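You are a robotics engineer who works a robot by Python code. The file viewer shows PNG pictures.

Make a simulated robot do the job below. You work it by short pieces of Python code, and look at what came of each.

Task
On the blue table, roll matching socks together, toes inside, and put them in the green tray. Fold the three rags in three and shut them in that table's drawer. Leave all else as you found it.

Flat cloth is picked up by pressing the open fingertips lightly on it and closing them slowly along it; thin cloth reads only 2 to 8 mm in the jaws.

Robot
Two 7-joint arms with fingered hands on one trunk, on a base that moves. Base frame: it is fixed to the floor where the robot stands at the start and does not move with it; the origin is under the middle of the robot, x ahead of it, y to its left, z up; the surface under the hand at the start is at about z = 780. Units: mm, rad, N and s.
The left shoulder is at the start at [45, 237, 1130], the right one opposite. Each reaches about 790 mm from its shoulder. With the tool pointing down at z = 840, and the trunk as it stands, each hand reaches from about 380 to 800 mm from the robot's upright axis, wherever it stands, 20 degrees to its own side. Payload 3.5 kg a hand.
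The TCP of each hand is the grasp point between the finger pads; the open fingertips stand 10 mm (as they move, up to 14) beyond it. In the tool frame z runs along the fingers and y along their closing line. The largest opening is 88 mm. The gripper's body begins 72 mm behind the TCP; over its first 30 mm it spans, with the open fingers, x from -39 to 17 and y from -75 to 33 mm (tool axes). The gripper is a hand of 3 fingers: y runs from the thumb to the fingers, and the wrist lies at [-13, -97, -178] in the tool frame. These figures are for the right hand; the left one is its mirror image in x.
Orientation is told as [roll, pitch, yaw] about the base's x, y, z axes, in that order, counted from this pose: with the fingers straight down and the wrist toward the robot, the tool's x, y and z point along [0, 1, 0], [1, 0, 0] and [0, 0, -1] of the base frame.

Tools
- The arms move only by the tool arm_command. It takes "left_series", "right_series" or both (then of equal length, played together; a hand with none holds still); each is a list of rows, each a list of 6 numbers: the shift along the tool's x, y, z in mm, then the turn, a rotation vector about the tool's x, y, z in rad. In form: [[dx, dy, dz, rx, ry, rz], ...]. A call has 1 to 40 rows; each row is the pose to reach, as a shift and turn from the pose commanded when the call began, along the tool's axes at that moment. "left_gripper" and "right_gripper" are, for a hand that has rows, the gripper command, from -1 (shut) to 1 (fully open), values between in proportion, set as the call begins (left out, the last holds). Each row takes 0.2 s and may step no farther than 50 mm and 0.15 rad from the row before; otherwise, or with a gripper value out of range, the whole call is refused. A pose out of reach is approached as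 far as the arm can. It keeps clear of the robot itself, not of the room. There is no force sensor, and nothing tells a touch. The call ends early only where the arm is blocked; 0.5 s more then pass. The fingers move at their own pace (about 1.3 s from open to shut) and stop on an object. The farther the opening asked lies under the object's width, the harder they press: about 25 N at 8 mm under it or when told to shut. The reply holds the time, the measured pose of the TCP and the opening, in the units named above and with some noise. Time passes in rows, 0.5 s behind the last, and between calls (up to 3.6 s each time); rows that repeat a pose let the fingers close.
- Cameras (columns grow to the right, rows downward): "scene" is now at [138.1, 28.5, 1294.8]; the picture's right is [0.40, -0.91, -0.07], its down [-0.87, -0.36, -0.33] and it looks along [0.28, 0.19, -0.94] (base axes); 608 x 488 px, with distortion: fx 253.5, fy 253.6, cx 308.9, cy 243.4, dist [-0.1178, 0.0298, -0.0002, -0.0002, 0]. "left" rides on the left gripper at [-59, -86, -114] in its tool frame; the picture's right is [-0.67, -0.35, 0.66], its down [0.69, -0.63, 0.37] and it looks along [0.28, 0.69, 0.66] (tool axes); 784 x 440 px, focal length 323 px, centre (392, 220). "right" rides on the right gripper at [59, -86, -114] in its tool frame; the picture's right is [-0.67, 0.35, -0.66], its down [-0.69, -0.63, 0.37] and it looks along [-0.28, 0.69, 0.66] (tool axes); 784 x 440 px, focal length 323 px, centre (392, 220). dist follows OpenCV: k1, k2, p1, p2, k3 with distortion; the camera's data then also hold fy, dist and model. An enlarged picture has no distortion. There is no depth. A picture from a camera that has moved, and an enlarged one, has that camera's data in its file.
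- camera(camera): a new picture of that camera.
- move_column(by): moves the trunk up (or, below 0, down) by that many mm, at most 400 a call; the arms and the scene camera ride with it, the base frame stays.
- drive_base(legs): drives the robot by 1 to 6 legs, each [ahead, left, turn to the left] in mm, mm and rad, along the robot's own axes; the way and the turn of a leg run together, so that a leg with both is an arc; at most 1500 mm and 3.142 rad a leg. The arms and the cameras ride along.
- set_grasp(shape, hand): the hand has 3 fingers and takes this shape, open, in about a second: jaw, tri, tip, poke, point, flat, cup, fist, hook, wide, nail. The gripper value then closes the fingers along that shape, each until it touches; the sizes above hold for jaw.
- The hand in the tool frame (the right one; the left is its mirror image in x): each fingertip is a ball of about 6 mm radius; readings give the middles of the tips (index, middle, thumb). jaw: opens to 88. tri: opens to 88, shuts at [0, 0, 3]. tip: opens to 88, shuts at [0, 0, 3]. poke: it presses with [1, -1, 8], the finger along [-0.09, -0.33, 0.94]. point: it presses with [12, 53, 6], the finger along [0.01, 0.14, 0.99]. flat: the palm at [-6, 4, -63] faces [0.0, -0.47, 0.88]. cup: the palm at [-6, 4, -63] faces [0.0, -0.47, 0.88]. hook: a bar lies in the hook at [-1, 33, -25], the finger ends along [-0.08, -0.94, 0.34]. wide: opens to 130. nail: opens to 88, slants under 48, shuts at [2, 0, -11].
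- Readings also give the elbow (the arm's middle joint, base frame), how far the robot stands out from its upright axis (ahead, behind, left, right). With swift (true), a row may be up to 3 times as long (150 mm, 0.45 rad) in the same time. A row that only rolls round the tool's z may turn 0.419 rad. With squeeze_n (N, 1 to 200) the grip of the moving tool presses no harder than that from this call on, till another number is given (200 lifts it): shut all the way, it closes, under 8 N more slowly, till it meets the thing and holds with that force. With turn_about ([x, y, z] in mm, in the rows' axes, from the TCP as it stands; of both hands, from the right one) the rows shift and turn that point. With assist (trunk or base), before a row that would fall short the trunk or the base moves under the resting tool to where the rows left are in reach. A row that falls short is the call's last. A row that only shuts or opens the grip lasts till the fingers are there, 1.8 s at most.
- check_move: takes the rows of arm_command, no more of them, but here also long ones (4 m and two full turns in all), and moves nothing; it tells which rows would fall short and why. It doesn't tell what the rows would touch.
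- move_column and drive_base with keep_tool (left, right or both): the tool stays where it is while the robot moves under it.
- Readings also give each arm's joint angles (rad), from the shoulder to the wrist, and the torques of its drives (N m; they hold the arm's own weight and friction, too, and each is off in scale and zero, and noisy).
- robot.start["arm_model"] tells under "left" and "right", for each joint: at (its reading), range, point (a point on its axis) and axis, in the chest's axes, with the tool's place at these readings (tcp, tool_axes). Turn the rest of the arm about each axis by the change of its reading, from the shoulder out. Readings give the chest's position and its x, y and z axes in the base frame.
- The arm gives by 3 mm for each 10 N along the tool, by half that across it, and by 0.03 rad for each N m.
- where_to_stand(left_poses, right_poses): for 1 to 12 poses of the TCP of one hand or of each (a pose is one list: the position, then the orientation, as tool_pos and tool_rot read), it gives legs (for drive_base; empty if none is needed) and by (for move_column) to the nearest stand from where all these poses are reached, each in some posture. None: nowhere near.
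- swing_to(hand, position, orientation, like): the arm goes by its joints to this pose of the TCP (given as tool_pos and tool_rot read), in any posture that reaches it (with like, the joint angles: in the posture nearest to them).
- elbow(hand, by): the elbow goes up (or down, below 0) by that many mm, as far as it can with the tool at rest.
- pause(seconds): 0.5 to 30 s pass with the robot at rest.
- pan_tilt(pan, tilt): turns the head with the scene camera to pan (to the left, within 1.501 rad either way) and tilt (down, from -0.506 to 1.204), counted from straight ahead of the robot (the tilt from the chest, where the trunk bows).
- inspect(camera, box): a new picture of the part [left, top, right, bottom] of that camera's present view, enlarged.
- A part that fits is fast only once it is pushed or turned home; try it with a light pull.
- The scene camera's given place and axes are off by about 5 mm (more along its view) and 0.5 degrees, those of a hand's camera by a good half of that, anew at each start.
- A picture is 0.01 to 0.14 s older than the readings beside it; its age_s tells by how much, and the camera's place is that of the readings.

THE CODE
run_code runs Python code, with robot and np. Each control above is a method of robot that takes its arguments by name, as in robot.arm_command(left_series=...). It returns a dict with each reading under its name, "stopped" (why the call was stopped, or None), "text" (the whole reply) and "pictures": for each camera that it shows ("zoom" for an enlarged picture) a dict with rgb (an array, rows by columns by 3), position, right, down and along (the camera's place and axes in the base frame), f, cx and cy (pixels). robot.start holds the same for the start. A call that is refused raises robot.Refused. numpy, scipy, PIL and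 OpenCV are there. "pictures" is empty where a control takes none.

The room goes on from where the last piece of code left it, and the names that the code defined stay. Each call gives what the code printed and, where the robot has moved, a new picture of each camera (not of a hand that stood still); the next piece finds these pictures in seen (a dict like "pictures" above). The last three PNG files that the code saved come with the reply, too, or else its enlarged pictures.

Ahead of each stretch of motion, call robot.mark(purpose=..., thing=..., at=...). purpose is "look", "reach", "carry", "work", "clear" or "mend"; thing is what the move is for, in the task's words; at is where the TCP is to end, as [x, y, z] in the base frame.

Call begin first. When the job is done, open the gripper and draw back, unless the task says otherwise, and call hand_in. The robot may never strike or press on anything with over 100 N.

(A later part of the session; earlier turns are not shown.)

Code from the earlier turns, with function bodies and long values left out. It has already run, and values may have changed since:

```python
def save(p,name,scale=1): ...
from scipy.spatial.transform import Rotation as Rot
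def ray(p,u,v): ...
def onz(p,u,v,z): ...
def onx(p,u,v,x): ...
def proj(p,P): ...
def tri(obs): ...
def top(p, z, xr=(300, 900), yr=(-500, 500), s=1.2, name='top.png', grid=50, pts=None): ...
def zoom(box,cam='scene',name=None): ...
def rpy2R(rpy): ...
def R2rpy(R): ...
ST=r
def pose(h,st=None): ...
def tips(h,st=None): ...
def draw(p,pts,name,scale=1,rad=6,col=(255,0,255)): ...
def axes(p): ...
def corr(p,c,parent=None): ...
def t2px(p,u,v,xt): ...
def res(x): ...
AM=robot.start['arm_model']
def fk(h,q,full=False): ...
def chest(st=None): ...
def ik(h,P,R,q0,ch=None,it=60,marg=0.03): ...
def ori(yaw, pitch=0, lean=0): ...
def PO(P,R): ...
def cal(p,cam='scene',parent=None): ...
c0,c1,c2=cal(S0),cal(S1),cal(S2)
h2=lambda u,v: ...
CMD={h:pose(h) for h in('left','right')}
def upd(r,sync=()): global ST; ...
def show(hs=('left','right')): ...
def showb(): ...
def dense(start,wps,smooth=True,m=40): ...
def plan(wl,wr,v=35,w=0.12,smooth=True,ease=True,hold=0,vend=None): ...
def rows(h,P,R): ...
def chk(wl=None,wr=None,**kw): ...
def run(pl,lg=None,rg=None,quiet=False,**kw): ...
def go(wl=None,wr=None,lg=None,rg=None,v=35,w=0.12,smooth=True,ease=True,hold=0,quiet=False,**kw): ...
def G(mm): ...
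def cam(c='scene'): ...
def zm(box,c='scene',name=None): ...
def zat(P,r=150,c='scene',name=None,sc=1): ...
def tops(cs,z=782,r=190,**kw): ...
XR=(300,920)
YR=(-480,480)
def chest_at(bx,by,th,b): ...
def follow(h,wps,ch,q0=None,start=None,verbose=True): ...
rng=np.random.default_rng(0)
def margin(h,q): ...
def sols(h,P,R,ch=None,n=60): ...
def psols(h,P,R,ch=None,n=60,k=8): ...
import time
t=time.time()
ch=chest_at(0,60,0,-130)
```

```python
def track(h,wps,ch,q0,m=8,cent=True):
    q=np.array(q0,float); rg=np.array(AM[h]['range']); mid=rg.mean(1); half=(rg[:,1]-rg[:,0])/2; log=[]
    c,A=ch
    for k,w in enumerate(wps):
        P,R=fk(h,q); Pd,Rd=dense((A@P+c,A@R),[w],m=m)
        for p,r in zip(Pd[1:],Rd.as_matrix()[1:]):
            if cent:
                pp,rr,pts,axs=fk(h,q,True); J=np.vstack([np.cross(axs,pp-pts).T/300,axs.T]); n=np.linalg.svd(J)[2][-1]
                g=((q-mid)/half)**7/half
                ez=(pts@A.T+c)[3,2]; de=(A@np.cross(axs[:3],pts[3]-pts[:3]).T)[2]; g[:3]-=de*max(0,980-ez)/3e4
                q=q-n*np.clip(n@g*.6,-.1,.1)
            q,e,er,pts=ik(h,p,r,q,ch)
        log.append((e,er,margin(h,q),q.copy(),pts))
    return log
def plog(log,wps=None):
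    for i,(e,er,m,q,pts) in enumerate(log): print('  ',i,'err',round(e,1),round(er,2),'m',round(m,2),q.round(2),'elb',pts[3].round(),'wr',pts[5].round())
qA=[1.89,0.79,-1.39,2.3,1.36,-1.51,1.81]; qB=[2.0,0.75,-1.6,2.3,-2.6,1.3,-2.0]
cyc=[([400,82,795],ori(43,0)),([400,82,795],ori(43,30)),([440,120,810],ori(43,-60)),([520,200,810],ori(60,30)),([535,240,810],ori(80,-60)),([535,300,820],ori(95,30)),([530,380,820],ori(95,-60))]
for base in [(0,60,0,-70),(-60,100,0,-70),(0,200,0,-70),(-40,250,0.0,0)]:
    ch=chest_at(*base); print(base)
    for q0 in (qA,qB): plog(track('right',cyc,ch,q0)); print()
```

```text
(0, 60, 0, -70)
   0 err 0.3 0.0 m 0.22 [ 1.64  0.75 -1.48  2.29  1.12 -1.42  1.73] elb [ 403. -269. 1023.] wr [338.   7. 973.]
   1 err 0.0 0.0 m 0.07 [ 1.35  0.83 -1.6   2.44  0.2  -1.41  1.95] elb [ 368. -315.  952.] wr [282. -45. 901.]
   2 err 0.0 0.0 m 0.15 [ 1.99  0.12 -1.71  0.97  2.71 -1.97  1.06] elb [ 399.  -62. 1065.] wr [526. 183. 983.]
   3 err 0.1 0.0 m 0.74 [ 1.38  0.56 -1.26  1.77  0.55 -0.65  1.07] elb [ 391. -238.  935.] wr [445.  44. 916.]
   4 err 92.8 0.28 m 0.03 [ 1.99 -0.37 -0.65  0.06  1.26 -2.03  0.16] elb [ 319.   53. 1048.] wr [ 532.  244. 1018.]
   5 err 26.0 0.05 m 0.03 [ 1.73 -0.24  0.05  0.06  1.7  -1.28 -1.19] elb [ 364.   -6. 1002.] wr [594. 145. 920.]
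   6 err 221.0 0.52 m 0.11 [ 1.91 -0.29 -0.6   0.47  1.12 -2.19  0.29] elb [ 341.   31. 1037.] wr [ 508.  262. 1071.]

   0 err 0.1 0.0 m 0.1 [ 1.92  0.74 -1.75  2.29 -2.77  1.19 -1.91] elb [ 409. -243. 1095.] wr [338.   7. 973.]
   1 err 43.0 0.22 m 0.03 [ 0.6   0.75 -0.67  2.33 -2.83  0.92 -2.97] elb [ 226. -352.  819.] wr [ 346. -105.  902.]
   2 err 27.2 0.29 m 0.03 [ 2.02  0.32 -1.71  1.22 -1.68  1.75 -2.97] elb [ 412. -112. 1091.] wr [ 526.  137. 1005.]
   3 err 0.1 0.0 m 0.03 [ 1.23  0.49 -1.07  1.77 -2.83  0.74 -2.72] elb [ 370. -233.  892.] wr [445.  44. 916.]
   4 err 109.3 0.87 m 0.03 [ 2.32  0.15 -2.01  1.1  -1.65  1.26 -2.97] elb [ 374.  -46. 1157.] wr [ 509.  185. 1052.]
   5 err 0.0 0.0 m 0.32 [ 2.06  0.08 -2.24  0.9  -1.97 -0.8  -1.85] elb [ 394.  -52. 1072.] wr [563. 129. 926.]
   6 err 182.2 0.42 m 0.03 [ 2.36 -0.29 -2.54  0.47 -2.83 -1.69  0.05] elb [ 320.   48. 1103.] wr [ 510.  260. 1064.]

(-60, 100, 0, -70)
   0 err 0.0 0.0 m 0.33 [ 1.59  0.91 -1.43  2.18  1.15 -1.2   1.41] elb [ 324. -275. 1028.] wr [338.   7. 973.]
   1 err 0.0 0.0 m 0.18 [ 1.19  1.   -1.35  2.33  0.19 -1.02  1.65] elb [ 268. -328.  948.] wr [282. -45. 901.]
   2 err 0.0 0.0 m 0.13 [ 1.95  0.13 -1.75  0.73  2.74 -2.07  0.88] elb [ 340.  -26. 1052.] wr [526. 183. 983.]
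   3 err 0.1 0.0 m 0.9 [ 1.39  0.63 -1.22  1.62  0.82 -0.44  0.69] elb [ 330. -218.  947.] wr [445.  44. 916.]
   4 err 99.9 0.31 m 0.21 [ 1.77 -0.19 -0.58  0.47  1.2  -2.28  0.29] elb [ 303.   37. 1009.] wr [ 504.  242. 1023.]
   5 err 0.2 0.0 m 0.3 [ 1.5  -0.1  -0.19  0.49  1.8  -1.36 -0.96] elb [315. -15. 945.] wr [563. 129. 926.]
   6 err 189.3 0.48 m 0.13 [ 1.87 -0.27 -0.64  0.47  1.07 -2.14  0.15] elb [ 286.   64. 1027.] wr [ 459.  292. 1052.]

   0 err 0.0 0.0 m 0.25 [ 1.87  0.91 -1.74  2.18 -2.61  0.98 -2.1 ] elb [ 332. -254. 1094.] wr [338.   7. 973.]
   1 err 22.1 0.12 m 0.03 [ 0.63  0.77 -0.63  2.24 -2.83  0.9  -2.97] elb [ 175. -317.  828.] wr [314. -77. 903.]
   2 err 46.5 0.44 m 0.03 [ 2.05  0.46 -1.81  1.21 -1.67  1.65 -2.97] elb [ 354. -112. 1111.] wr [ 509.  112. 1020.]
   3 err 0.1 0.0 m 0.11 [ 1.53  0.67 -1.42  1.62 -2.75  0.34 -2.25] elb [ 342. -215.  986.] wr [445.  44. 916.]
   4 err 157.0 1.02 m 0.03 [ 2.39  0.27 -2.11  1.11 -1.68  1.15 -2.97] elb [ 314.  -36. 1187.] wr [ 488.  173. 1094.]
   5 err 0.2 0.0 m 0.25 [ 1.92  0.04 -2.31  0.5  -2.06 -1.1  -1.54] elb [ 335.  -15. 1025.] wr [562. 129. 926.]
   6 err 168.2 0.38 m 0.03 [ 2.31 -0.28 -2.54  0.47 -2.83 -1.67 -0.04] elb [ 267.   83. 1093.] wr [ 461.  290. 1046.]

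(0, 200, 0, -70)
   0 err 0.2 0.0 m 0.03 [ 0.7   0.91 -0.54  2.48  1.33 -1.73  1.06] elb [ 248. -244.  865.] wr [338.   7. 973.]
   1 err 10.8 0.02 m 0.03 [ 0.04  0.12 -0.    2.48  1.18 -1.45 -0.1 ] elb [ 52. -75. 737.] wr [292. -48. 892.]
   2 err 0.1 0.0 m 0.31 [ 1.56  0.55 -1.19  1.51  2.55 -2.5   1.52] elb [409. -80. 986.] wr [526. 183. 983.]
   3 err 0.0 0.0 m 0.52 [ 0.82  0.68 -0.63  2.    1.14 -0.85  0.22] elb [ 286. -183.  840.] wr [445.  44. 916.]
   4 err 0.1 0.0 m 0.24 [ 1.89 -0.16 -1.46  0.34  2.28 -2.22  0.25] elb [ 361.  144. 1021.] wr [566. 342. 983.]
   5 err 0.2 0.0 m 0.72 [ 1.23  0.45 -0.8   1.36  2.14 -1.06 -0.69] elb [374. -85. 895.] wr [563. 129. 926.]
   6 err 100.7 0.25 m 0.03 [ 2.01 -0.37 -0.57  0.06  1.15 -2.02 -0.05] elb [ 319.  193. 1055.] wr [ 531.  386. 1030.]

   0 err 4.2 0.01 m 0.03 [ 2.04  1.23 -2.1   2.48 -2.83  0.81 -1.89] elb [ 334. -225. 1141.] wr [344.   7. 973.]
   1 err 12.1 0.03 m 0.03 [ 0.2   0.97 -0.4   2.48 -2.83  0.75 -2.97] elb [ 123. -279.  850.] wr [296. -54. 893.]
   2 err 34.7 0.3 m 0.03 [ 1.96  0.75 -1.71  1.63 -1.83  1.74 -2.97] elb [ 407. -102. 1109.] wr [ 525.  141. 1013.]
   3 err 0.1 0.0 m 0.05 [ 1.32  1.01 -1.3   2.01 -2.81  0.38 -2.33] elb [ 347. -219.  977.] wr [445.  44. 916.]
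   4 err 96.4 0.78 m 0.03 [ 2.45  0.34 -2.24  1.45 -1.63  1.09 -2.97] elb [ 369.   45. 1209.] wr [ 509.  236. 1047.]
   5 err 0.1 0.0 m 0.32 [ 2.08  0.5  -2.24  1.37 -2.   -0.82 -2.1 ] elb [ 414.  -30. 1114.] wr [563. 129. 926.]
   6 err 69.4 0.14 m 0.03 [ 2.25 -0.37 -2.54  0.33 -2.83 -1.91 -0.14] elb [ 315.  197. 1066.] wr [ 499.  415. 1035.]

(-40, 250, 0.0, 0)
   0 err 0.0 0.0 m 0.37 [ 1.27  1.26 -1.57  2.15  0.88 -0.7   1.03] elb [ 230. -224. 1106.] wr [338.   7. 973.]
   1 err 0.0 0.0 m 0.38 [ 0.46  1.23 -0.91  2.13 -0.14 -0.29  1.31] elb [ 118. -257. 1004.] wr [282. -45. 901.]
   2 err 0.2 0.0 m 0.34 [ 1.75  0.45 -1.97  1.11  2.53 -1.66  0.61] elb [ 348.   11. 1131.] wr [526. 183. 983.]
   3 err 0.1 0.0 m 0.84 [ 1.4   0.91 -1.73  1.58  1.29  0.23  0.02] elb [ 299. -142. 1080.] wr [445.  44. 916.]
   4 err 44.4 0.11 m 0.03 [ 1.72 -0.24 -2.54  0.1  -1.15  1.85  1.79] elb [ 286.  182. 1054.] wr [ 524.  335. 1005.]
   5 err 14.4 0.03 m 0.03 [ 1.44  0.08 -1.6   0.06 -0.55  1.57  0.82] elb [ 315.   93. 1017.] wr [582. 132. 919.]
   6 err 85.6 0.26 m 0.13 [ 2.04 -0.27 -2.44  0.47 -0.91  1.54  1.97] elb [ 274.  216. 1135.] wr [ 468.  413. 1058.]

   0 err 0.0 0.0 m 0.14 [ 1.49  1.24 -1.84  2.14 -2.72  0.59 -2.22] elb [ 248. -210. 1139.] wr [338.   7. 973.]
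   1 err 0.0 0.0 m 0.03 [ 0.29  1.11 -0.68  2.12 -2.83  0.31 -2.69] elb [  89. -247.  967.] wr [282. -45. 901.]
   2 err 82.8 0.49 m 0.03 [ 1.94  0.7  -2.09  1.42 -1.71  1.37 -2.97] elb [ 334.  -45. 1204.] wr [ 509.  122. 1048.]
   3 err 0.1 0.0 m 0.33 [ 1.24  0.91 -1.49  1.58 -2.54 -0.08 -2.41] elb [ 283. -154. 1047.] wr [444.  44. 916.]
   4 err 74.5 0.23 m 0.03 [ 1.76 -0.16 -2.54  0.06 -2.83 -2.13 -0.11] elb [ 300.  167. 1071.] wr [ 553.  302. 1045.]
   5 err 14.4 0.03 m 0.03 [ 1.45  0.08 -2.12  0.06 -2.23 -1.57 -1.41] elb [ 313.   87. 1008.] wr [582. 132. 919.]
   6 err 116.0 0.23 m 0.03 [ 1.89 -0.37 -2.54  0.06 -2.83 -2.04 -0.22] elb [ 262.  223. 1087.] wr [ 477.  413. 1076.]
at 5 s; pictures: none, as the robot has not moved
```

```python
TH=np.radians(2.7); TU=np.array([np.cos(TH),np.sin(TH),0]); TV=np.array([-np.sin(TH),np.cos(TH),0]); TO=np.array([333.,-6,0])
def tab(P): P=np.asarray(P,float); d=P-TO; return np.stack([d@TU,d@TV,P[...,2]],-1)
def untab(u,v,z): return TO+u*TU+v*TV+np.array([0,0,z])
BOX={'table':([0,-1100,640],[600,1100,780]),'shelf':([325,-560,1097],[600,445,1120]),'tray':([338,160,1119],[590,436,1176]),'wall':([590,-2000,0],[900,2000,3000]),'obox':([230,470,780],[560,900,1030])}
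def bdist(P,b):
    q=tab(P); lo,hi=np.array(b[0]),np.array(b[1]); d=np.maximum(lo-q,q-hi); return np.linalg.norm(np.maximum(d,0),axis=-1)+np.minimum(d.max(-1),0)
def handsph(h,P,R):
    s=1 if h=='right' else -1
    L=[([59*s,-86,-114],26),([-13*s,-97,-178],58),([-13*s,-62,-135],45),([-8*s,-20,-90],36),([0,30,-50],22),([0,-30,-55],20)]
    return np.array([P+R@np.array(c) for c,r in L]),np.array([r for c,r in L])
def armsph(h,q,ch):
    c,A=ch; P,R,pts,_=fk(h,q,True); P=A@P+c; R=A@R; pts=pts@A.T+c
    C,r=handsph(h,P,R)
    ex=[pts[3]+(pts[5]-pts[3])*t for t in(0,.25,.5,.75)]+[pts[1]+(pts[3]-pts[1])*t for t in(.4,.7)]+[P]
    return np.vstack([C,ex]),np.r_[r,[68,55,50,48,62,62,8]],P
def clear(h,q,ch=None):
    C,r,P=armsph(h,q,ch or chest()); return {k:int((bdist(C,b)-r).min()) for k,b in BOX.items()}
def swingsim(h,q1,ch=None,q0=None):
    ch=ch or chest(); q0=np.array(ST[h+'_joint angles'] if q0 is None else q0)
    for t in np.linspace(0,1,11):
        q=q0+(q1-q0)*t; C,r,P=armsph(h,q,ch); print('  ',P.round(),clear(h,q,ch))
qR,e,er,pts=ik('right',[540,-200,900],ori(45),[1.9,0.95,-1.6,1.9,1.6,-1.0,0.8]); print(qR,e,er,pts[3]); swingsim('right',qR)
qL,e,er,pts=ik('left',[560,200,890],ori(10),[1.8,1.2,-1.5,1.9,1.3,-1.3,1.6]); print(qL,e,er,pts[3]); swingsim('left',qL)
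chk(wl=[([500,300,880],ori(5)),([620,150,870],ori(14))])
```

```text
[ 1.837  1.479 -1.531  1.993  1.91  -0.862  0.366] 0.22465595174544623 0.0005115335045623669 [ 279.23  -477.058 1125.779]
   [462. -40. 841.] {'table': 52, 'shelf': 205, 'tray': 327, 'wall': 410, 'obox': 458}
   [413. -37. 825.] {'table': 37, 'shelf': 213, 'tray': 322, 'wall': 445, 'obox': 461}
   [372. -15. 841.] {'table': 51, 'shelf': 212, 'tray': 302, 'wall': 468, 'obox': 463}
   [359.  18. 883.] {'table': 70, 'shelf': 196, 'tray': 282, 'wall': 450, 'obox': 475}
   [386.  43. 936.] {'table': 107, 'shelf': 170, 'tray': 278, 'wall': 414, 'obox': 450}
   [446.  45. 981.] {'table': 150, 'shelf': 153, 'tray': 277, 'wall': 390, 'obox': 432}
   [ 520.   14. 1002.] {'table': 179, 'shelf': 157, 'tray': 233, 'wall': 385, 'obox': 452}
   [579. -42. 993.] {'table': 166, 'shelf': 123, 'tray': 252, 'wall': 337, 'obox': 487}
   [ 604. -109.  961.] {'table': 165, 'shelf': 113, 'tray': 277, 'wall': 315, 'obox': 536}
   [ 588. -166.  923.] {'table': 135, 'shelf': 117, 'tray': 327, 'wall': 330, 'obox': 589}
   [ 540. -200.  900.] {'table': 112, 'shelf': 130, 'tray': 378, 'wall': 348, 'obox': 631}
[ 1.858  1.29  -1.509  2.075  1.512 -1.506  1.944] 0.12350632964953774 0.00040362721670090916 [ 323.896  441.818 1120.604]
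   [442. 338. 816.] {'table': 28, 'shelf': 254, 'tray': 275, 'wall': 412, 'obox': 130}
   [455. 358. 825.] {'table': 37, 'shelf': 241, 'tray': 266, 'wall': 400, 'obox': 103}
   [467. 367. 829.] {'table': 41, 'shelf': 232, 'tray': 256, 'wall': 389, 'obox': 86}
   [479. 363. 829.] {'table': 41, 'shelf': 224, 'tray': 247, 'wall': 378, 'obox': 80}
   [493. 350. 829.] {'table': 40, 'shelf': 214, 'tray': 234, 'wall': 365, 'obox': 86}
   [507. 327. 829.] {'table': 40, 'shelf': 198, 'tray': 219, 'wall': 351, 'obox': 103}
   [521. 299. 832.] {'table': 44, 'shelf': 181, 'tray': 202, 'wall': 337, 'obox': 123}
   [533. 268. 840.] {'table': 51, 'shelf': 164, 'tray': 185, 'wall': 325, 'obox': 148}
   [543. 239. 851.] {'table': 63, 'shelf': 149, 'tray': 169, 'wall': 315, 'obox': 153}
   [552. 216. 868.] {'table': 79, 'shelf': 136, 'tray': 156, 'wall': 308, 'obox': 157}
   [560. 200. 890.] {'table': 102, 'shelf': 122, 'tray': 144, 'wall': 301, 'obox': 164}
10 rows: left hand would fall short: row 8, 9, 10 (row 8: joint 1, 2 at its end (1 is at the shoulder); short by 25.0 mm and 0.017 rad; another posture of the arm reaches the last pose; with assist the robot looks for a place from which the rows are in reach)
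left fingertips at the last pose, as now bent (base frame): [[668.0, 157.0, 869.0], [665.0, 171.0, 868.0], [570.0, 138.0, 870.0]]
at 5 s; pictures: scene
```

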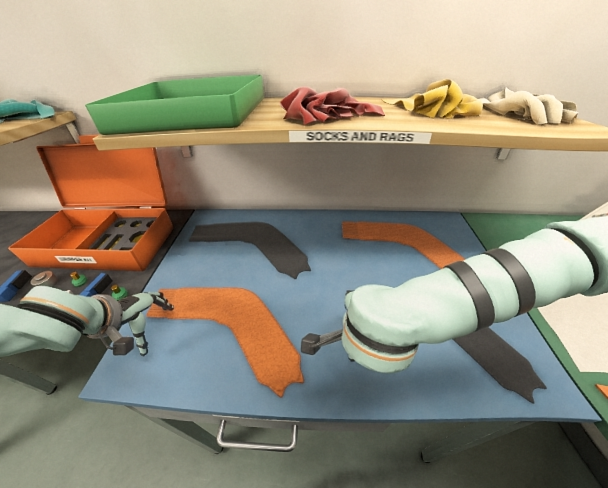

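```python
def swing(h,P,R,like=None):
    kw=dict(hand=h,position=[float(x) for x in P],orientation=[float(x) for x in R2rpy(R)])
    if like is not None: kw['like']=[float(x) for x in like]
    upd(robot.swing_to(**kw)); CMD[h]=(np.array(P,float),R); show([h])
    if np.linalg.norm(pose(h)[0]-CMD[h][0])>5: CMD[h]=pose(h); raise RuntimeError('swing short')
def column(by,**kw):
    upd(robot.move_column(by=float(by),**kw),sync=('left','right')); showb(); show()
def drive(legs,**kw):
    upd(robot.drive_base(legs=[[float(x) for x in l] for l in legs],**kw),sync=('left','right')); showb(); show()
qR=ik('right',[580,-190,900],ori(52),[1.9,0.95,-1.6,1.9,1.6,-1.0,0.8])[0]
qL=ik('left',[590,160,895],ori(14),[1.8,1.2,-1.5,1.9,1.3,-1.3,1.6])[0]
print(clear('right',qR),clear('left',qL))
robot.mark(purpose="reach",thing="toe of the far orange sock",at=[580,-190,900])
swing('right',[580,-190,900],ori(52),qR)
robot.mark(purpose="reach",thing="cuff of the far orange sock",at=[590,160,895])
swing('left',[590,160,895],ori(14),qL)
column(-50)
```

```text
{'table': 112, 'shelf': 83, 'tray': 359, 'wall': 310, 'obox': 620} {'table': 107, 'shelf': 95, 'tray': 118, 'wall': 274, 'obox': 147}
right [ 580.3 -189.5  900.1] rpy [ 0.  0. 52.] err [0.3 0.5 0.1] [0.    0.    0.001] gap 87.8 elbow [309.0, -459.0, 1112.0] q [ 1.79  1.36 -1.45  1.78  2.1  -0.93  0.1 ]
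left [589.9 160.2 894.8] rpy [ 0. -0. 14.] err [-0.1  0.2 -0.2] [ 0.    -0.002  0.002] gap 87.8 elbow [358.0, 402.0, 1120.0] q [ 1.9   1.12 -1.5   1.94  1.58 -1.62  2.06]
base [-1.6, 0.0, 0.004] chest [83.4, -0.4, 983.0] 21.4 travel [-79.0, 376.0] out [650.0, 240.0, 480.0, 540.0] head [0.099, 0.45] t 15.6
left [588.8 159.5 846.3] rpy [-0. -0. 14.] err [0. 0. 0.] [0. 0. 0.] gap 87.8 elbow [379.0, 415.0, 1039.0] q [ 1.89  1.18 -1.32  2.04  1.65 -1.81  2.14]
right [ 579.1 -190.5  851.6] rpy [ 0.  0. 52.] err [0. 0. 0.] [0. 0. 0.] gap 87.8 elbow [323.0, -476.0, 998.0] q [ 1.51  1.38 -0.92  1.9   2.01 -1.22  0.31]
at 16 s; pictures: scene, right, left
```

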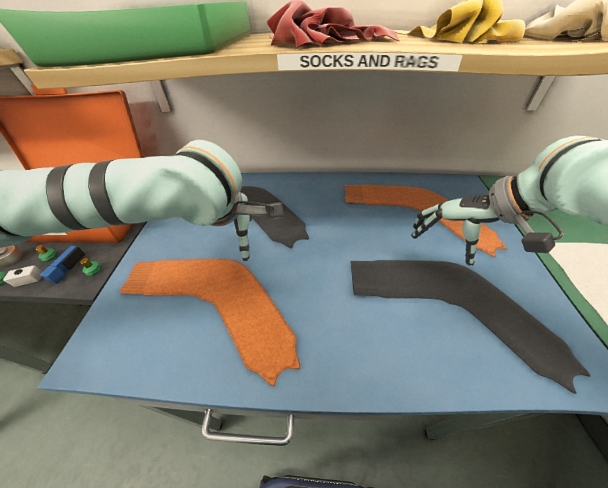

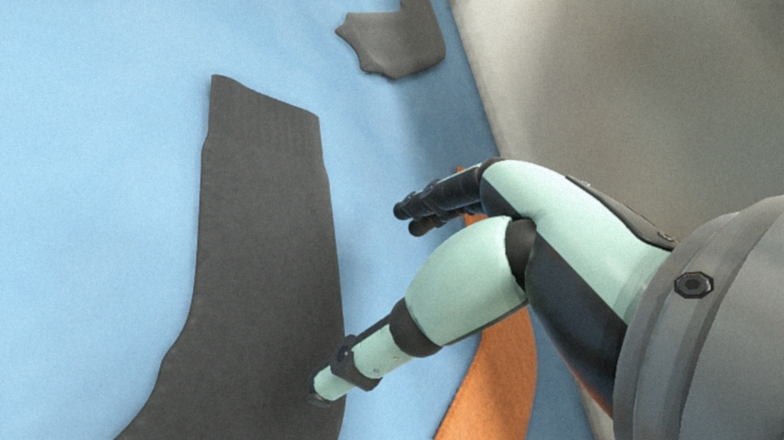

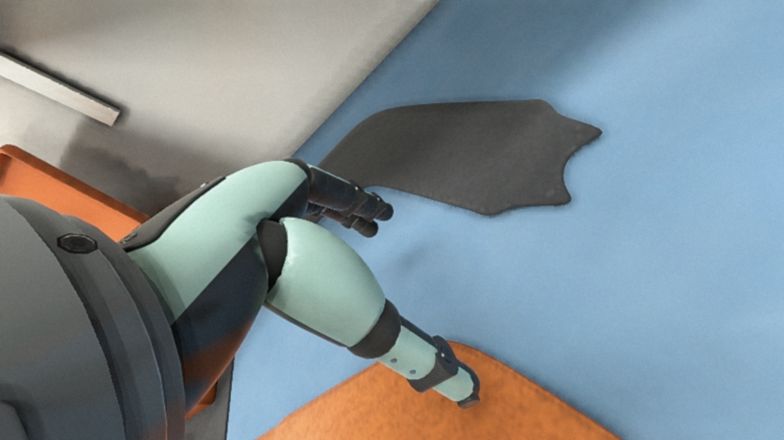

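```python
ca=cam(); Ra=cam('right'); La=cam('left')
top([ca,zat([480,-220,782],230),zat([740,-200,782],230)],782,xr=XR,yr=YR,s=1.3,name='t1.png')
robot.mark(purpose="reach",thing="far orange sock",at=[690,0,846])
drive([[80,0,-0.25]])
raw=tops([(740,-200)],r=230,xr=XR,yr=YR,s=1.3,name='top.png')
```

```text
base [81.9, -6.7, -0.25] chest [162.2, -31.4, 982.7] 20.8 travel [-79.0, 376.0] out [650.0, 260.0, 480.0, 540.0] head [0.099, 0.45] t 17.2
left [691.6  -0.8 844.1] rpy [ 0.  0. -0.] err [0. 0. 0.] [0. 0. 0.] gap 87.8 elbow [550.0, 299.0, 1038.0] q [ 1.89  1.18 -1.32  2.04  1.65 -1.81  2.14]
right [ 595.7 -338.1  849.1] rpy [ 0.  0. 38.] err [0. 0. 0.] [0. 0. 0.] gap 87.8 elbow [276.0, -551.0, 997.0] q [ 1.51  1.38 -0.92  1.89  2.01 -1.22  0.31]
at 17 s; pictures: scene, right, left, t1.png, top.png
```

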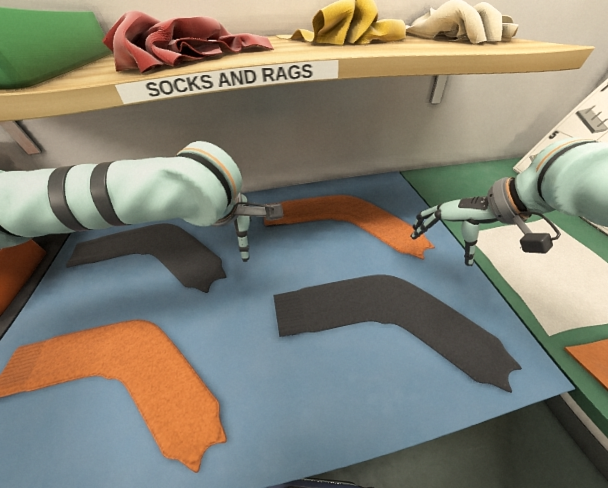

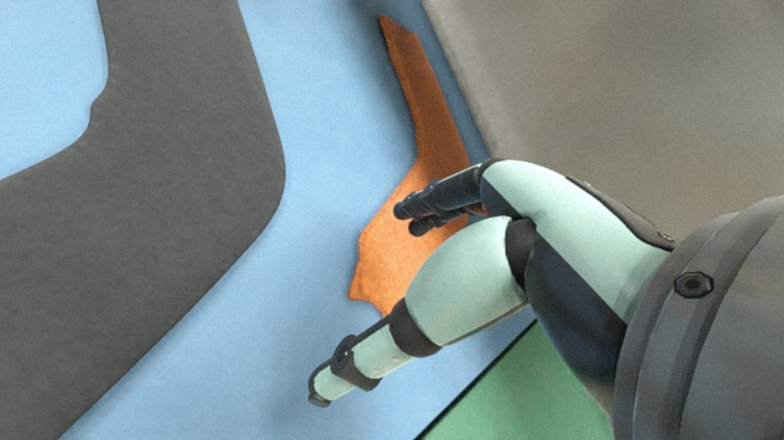

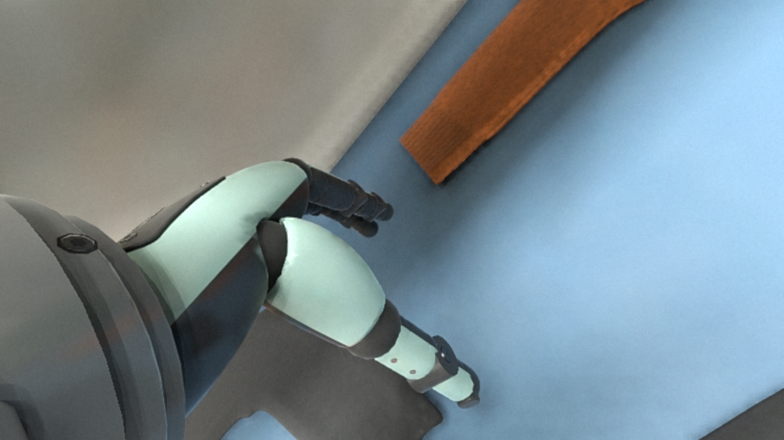

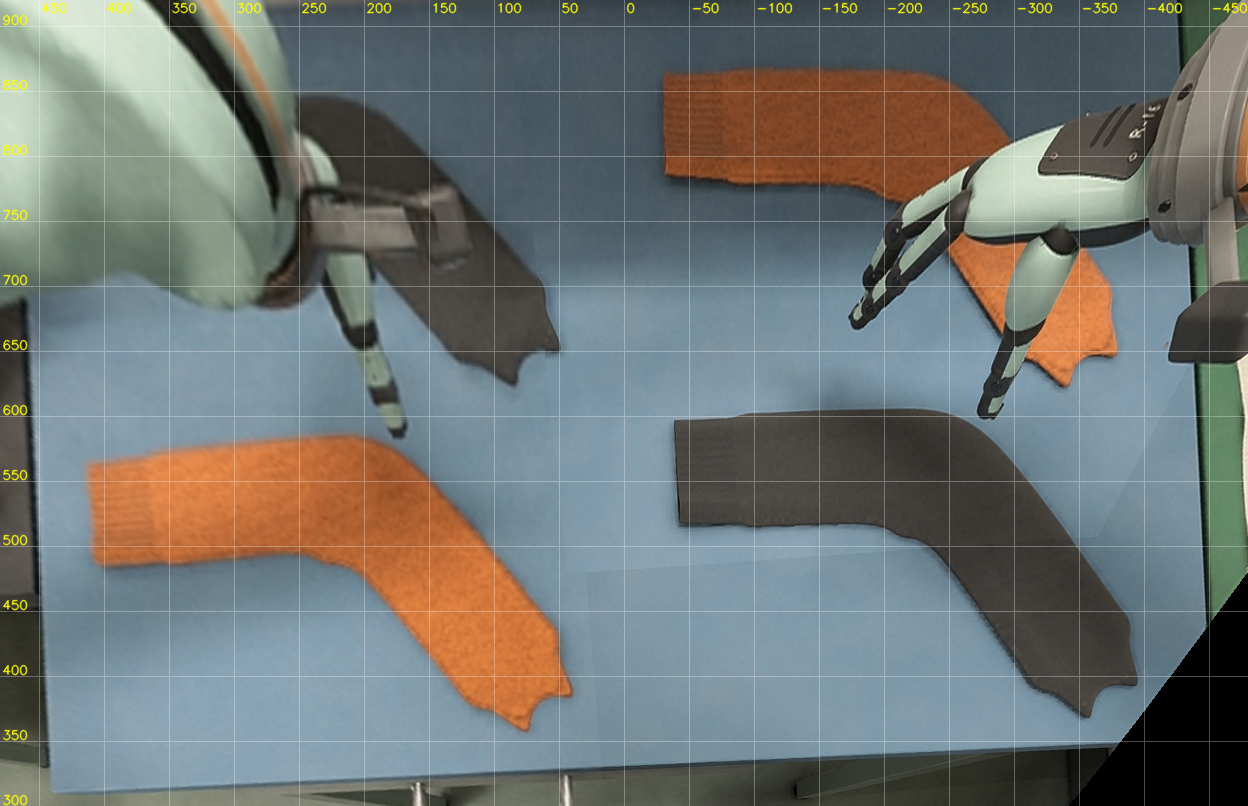

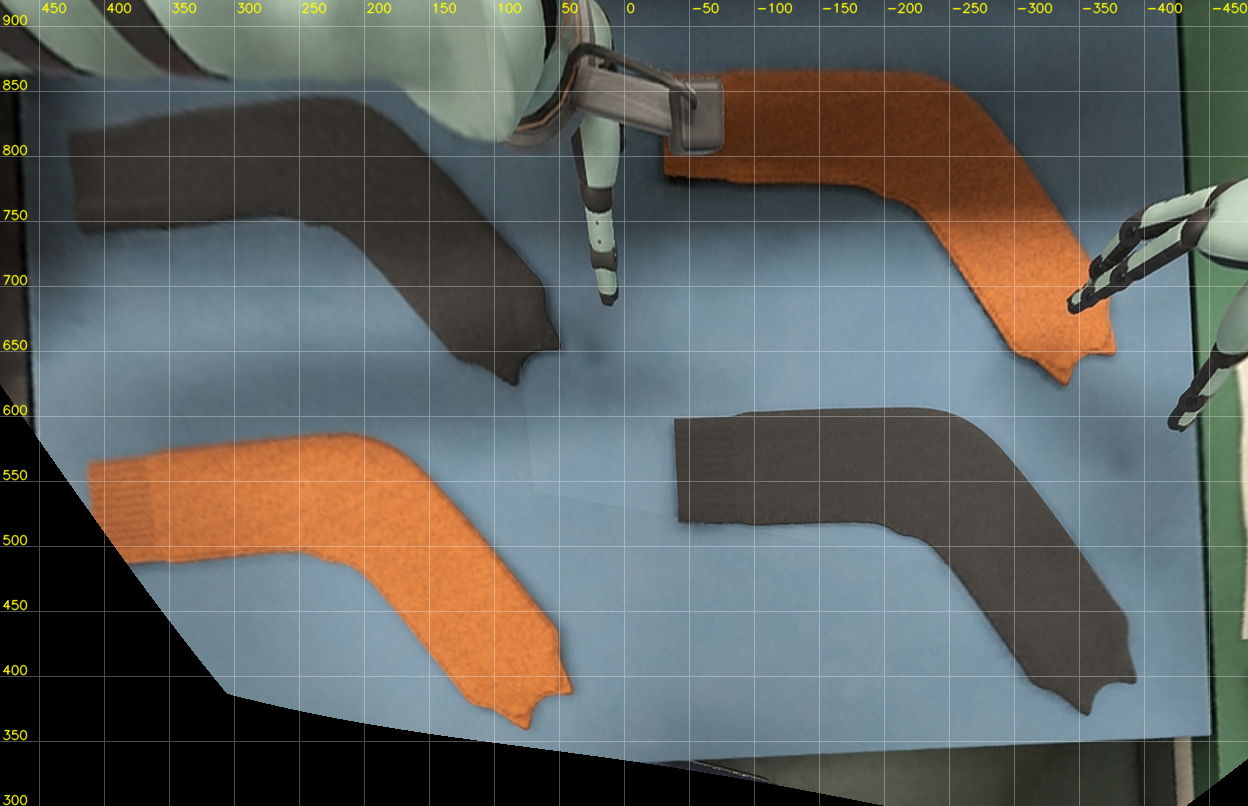

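```python
wl=[([790,-50,825],ori(0)),([824,-61,800],ori(0))]; wr=[([660,-332,825],ori(35)),([677,-330,800],ori(35))]
t=chk(wl,wr)
if 'short' not in t:
    robot.mark(purpose="reach",thing="cuff and toe of the far orange sock",at=[824,-61,800])
    go(wl,wr,lg=G(50),rg=G(50),v=30)
    print(ST['left_fingertips'],ST['right_fingertips']); print(tips('left'),tips('right'))
    print(ST['left_joint torques'],ST['right_joint torques'])
```

```text
6 rows: every row is in reach
left fingertips at the last pose, as now bent (base frame): [[872.0, -66.0, 799.0], [873.0, -52.0, 798.0], [773.0, -61.0, 800.0]]
right fingertips at the last pose, as now bent (base frame): [[714.0, -297.0, 799.0], [723.0, -308.0, 798.0], [635.0, -358.0, 800.0]]
left [823.  -60.  800.3] rpy [ 0.  0. -0.] err [-1.   1.   0.3] [ 0.     0.004 -0.004] gap 49.2 elbow [578.0, 204.0, 988.0] q [ 1.81  0.81 -1.28  1.32  1.44 -1.55  1.69]
right [ 676.2 -329.3  801. ] rpy [-0. -0. 35.] err [-0.8  0.7  1. ] [-0.001 -0.003  0.002] gap 48.8 elbow [339.0, -514.0, 959.0] q [ 1.53  1.11 -0.98  1.57  1.87 -1.19  0.24]
[[-5.0, 31.7, 4.3], [9.6, 31.3, 3.4], [0.1, -31.7, 1.9]] [[4.9, 29.8, 3.9], [-8.4, 31.5, 4.0], [1.0, -31.3, 1.7]]
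[[854.662 -65.127 795.873]
 [854.324 -50.525 796.775]
 [791.293 -59.773 798.527]] [[ 697.768 -308.153  797.145]
 [ 706.811 -318.053  797.088]
 [ 650.029 -346.492  799.234]]
[15.12, 3.79, 5.01, -0.04, -0.37, 0.09, -0.04] [14.54, 9.33, 4.72, 1.18, -0.2, 0.51, 0.24]
at 19 s; pictures: scene, right, left
```

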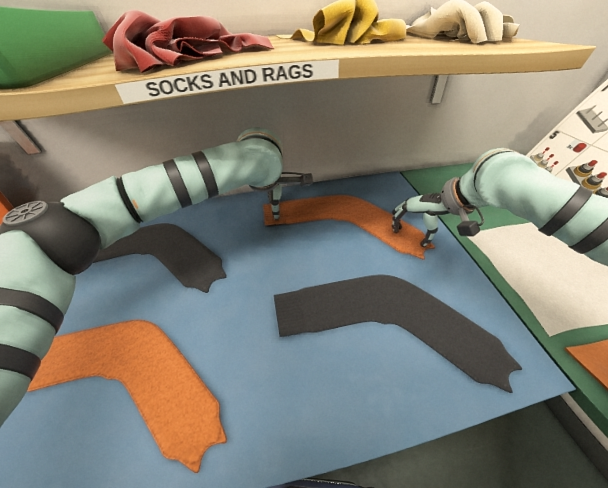

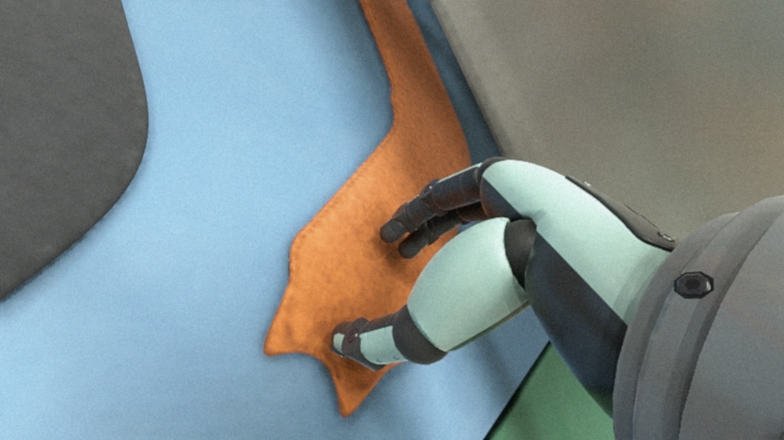

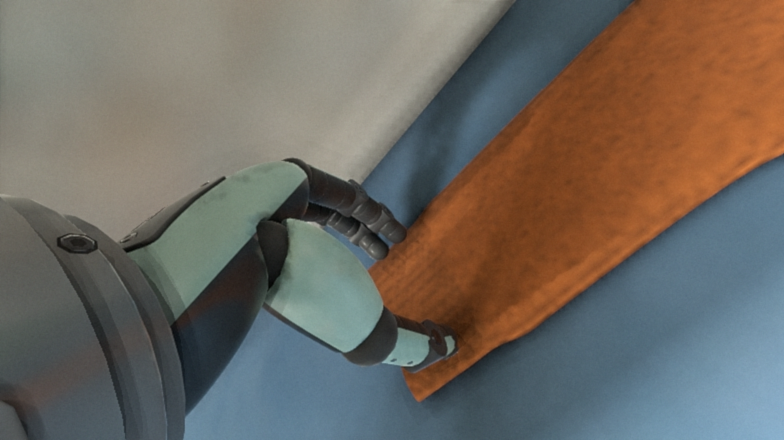

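```python
Rb=cam('right'); Lb=cam('left')
A1=zat([660,-345,782],70,name='z1.png'); A2=zat([824,-50,782],70,name='z2.png')
def ZZ(pix_top): pass
for z in (778,782,786):
    print(z,onz(Rb,265,352,z).round(1),onz(Rb,345,416,z).round(1),onz(Lb,418,402,z).round(1))
```

```text
778 [ 627.9 -340.1  778. ] [ 652.9 -378.7  778. ] [785.6 -24.8 778. ]
782 [ 626.3 -339.8  782. ] [ 650.6 -377.3  782. ] [784.3 -27.4 782. ]
786 [ 624.7 -339.6  786. ] [ 648.3 -375.9  786. ] [782.9 -30.1 786. ]
at 19 s; pictures: z1.png, z2.png
```

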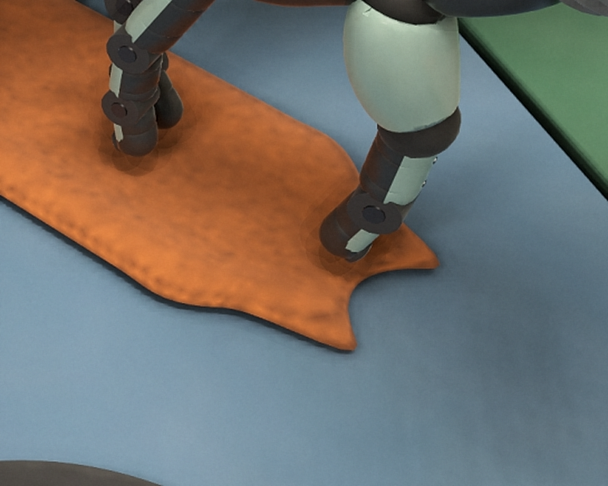

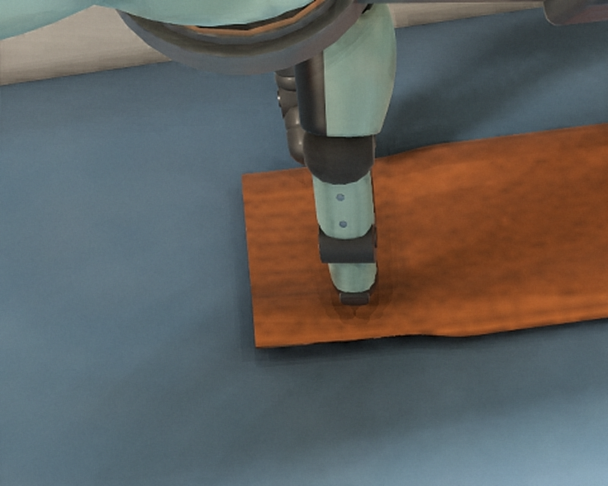

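```python
print(tri([(Rb,265,352),(A1,354,349)]),tri([(Rb,345,416),(A1,438,264)]),tri([(Lb,418,402),(A2,255,347)]))
robot.mark(purpose="reach",thing="cuff and toe of the far orange sock",at=[824,-61,790])
go([([824,-61,790],None)],[([679,-329,790],None)],v=5)
print(ST['left_fingertips'],ST['right_fingertips']); print(tips('left'),tips('right'))
print(ST['left_joint torques'],ST['right_joint torques'])
```

```text
(array([ 624.2, -340.6,  782.6]), [2.0, 2.0]) (array([ 647.8, -377.3,  783.4]), [1.9, 1.9]) (array([782.5, -30.8, 785.3]), [1.0, 1.0])
left [823.4 -60.7 791.3] rpy [ 0.  0. -0.] err [-0.6  0.3  1.3] [ 0.     0.    -0.004] gap 49.2 elbow [578.0, 202.0, 982.0] q [ 1.79  0.8  -1.28  1.31  1.41 -1.53  1.69]
right [ 677.9 -328.5  792. ] rpy [-0. -0. 35.] err [-1.1  0.5  2. ] [-0.001 -0.007  0.003] gap 49.2 elbow [340.0, -513.0, 954.0] q [ 1.51  1.1  -0.98  1.56  1.85 -1.17  0.22]
[[-5.0, 31.7, 4.3], [9.6, 31.3, 3.4], [0.1, -31.7, 1.9]] [[5.4, 31.0, 3.6], [-8.4, 31.5, 4.0], [1.0, -31.3, 1.7]]
[[855.08  -65.827 787.   ]
 [854.738 -51.225 787.9  ]
 [791.701 -60.473 789.4  ]] [[ 700.152 -306.23   788.528]
 [ 708.513 -317.222  788.2  ]
 [ 651.753 -345.718  790.139]]
[14.92, 3.67, 4.64, 0.06, -0.12, 0.06, -0.01] [12.87, 7.36, 4.06, 0.82, -0.16, 0.02, 0.13]
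at 20 s; pictures: scene, right, left
```

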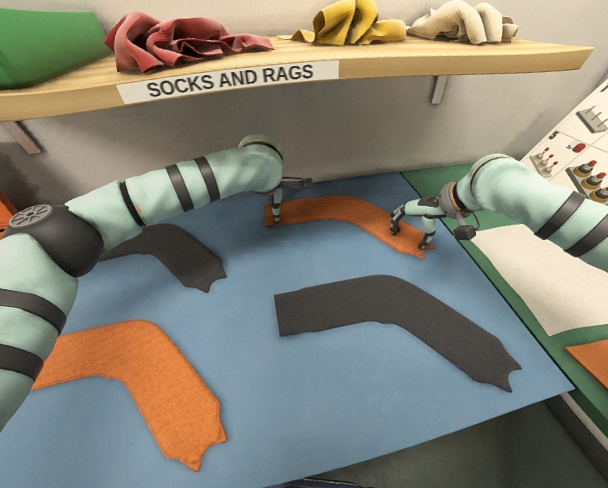

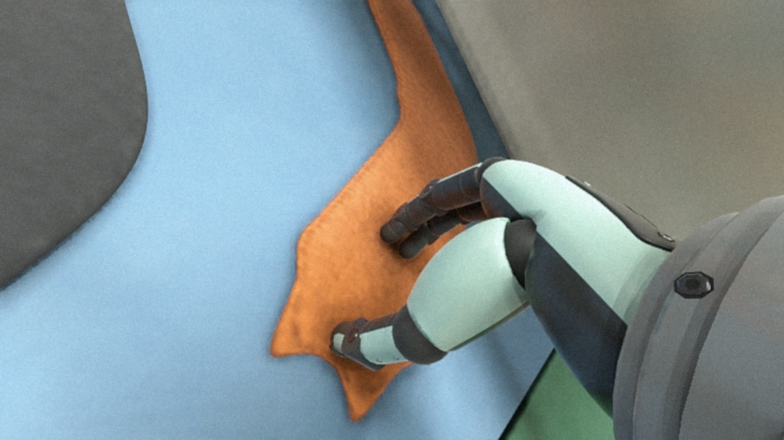

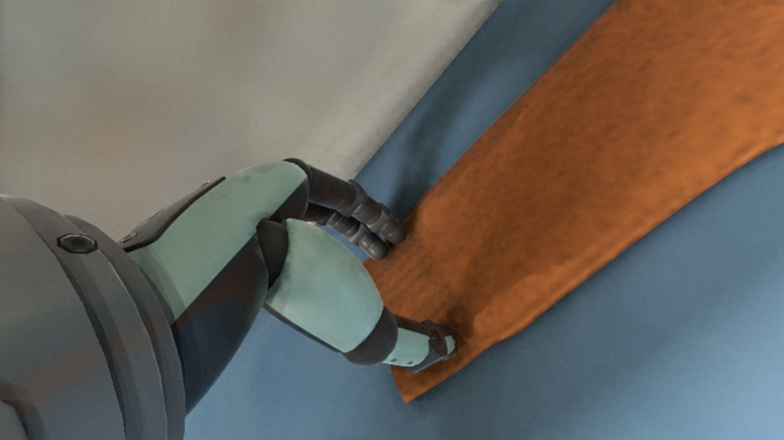

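```python
def grip(lg=None,rg=None,n=1,**kw):
    pl={h:(np.array([CMD[h][0]]*n),np.array([CMD[h][1]]*n)) for h,g in(('left',lg),('right',rg)) if g is not None}
    t0=ST['time']; r=run(pl,lg,rg,**kw); print('dt',round(ST['time']-t0,1)); return r
robot.mark(purpose="work",thing="pinch the far orange sock",at=[824,-61,788.5])
go([([824,-61,788.5],None)],[([679,-329,789],None)],lg=-1,rg=-1,hold=8,squeeze_n=7.5)
print(ST['left_fingertips'],ST['right_fingertips'],ST['time'])
A1=zat([670,-335,782],90,name='z1.png'); A2=zat([824,-70,782],90,name='z2.png')
```

```text
left [822.9 -60.6 791.7] rpy [-0.  0. -0.] err [-1.1  0.4  3.2] [-0.002  0.    -0.004] gap 0.0 elbow [578.0, 202.0, 982.0] q [ 1.79  0.8  -1.28  1.31  1.41 -1.53  1.69]
right [ 678.1 -326.8  792.8] rpy [-0. -0. 35.] err [-0.9  2.2  3.8] [-0.001 -0.007  0.003] gap 0.0 elbow [341.0, -512.0, 954.0] q [ 1.51  1.09 -0.98  1.56  1.85 -1.17  0.22]
[[-5.8, 2.5, 3.0], [9.1, 0.7, 3.8], [-1.1, -13.4, 3.1]] [[5.7, 1.4, 2.4], [-9.0, 3.2, 4.2], [0.3, -11.5, 4.1]] 22.7
at 23 s; pictures: scene, right, left, z1.png, z2.png
```

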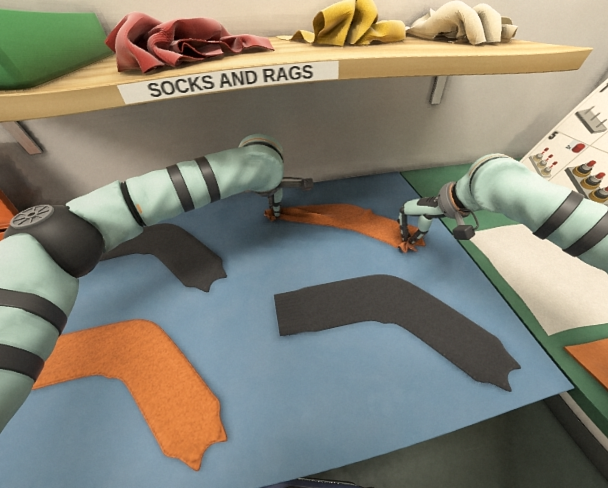

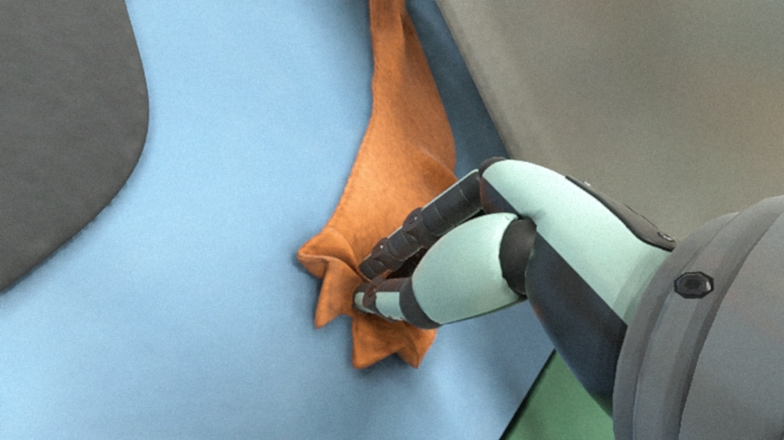

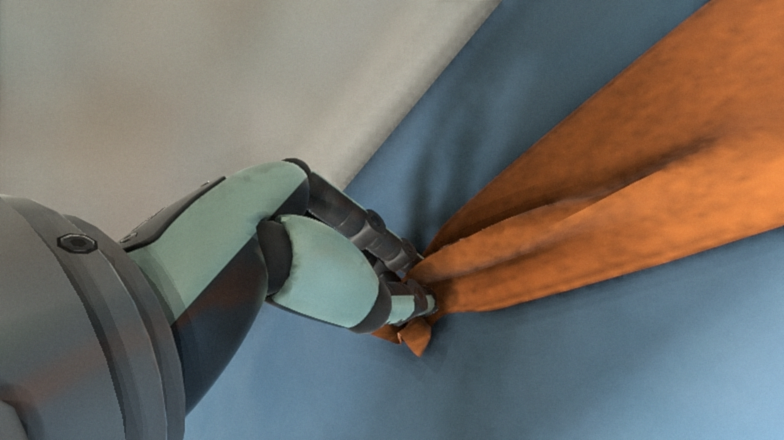

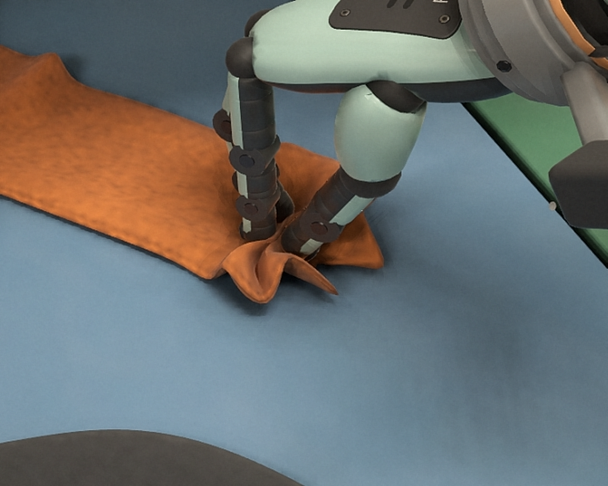

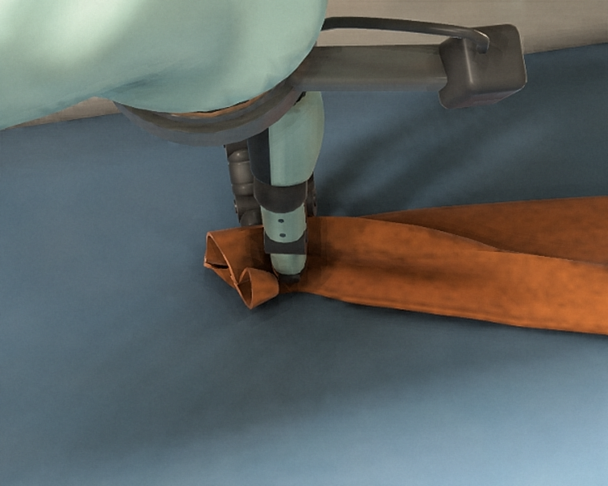

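```python
robot.mark(purpose="carry",thing="far orange sock",at=[640,-20,910])
go([([818,-64,815],None),([730,-50,845],None),([640,-20,910],ori(0))],[([676,-326,815],None),([600,-320,850],None),([505,-288,910],ori(35))],v=28)
A1=zat([575,-150,880],230,name='z1.png')
```

```text
left [639.4 -19.5 910.5] rpy [ 0.  0. -0.] err [-0.6  0.5  0.5] [ 0.     0.    -0.004] gap 0.0 elbow [543.0, 283.0, 1087.0] q [ 2.11  1.16 -1.32  2.13  1.93 -1.98  2.32]
right [ 504.2 -287.1  910.2] rpy [-0.  0. 35.] err [-0.8  0.9  0.2] [-0.002 -0.002  0.002] gap 0.0 elbow [235.0, -558.0, 1042.0] q [ 1.64  1.56 -0.85  2.27  2.07 -1.29  0.7 ]
at 26 s; pictures: scene, right, left, z1.png
```

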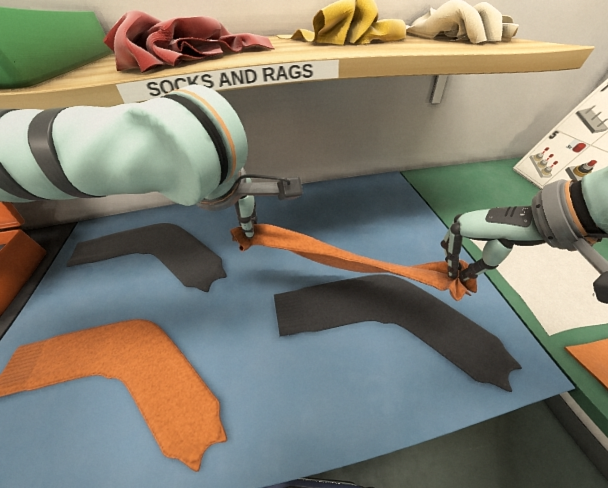

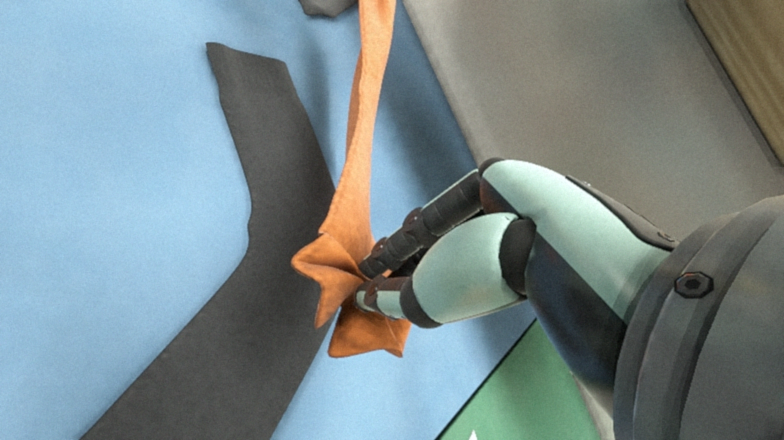

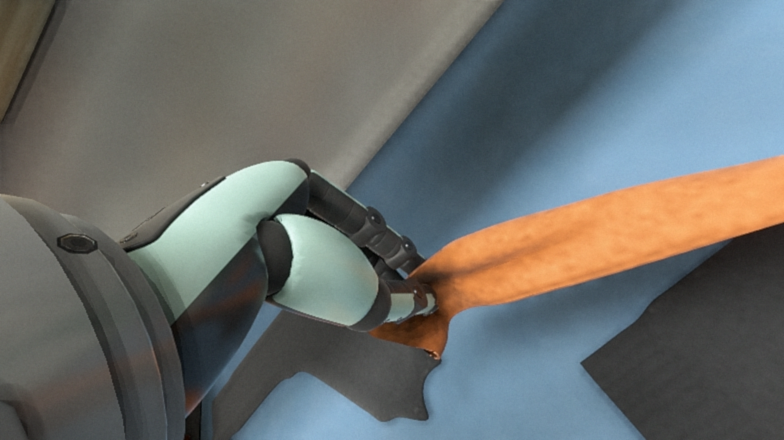

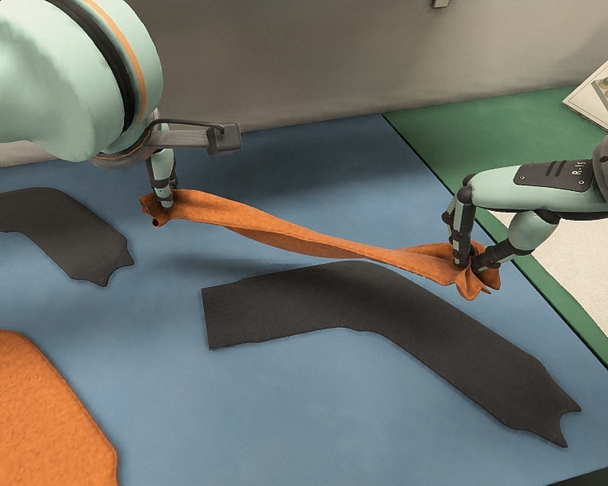

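```python
for uv in [(315,392),(260,455),(180,255),(80,380),(548,535)]: print(onz(c0,*h2(*uv),0).round())
for uv in [(110,838)]: print(onz(c2,*h2(*uv),0).round())
for uv in [(45,190),(190,48),(0,235)]: print(onz(c0,*h2(*uv),780).round())
top(c0,0,xr=(-400,1100),yr=(-700,1500),s=.5,grid=100,name='t1.png')
top(c0,780,xr=(-200,1000),yr=(-300,1500),s=.6,grid=100,name='t2.png')
```

```text
[ 467. 1322.    0.]
[ 211. 1367.    0.]
[ 779. 2312.   -0.]
[ 172. 2281.    0.]
[342. 405.   0.]
[ 461. 1317.    0.]
[ 430. 1332.  780.]
[ 862. 1367.  780.]
[ 317. 1318.  780.]
at 26 s; pictures: t1.png, t2.png
```

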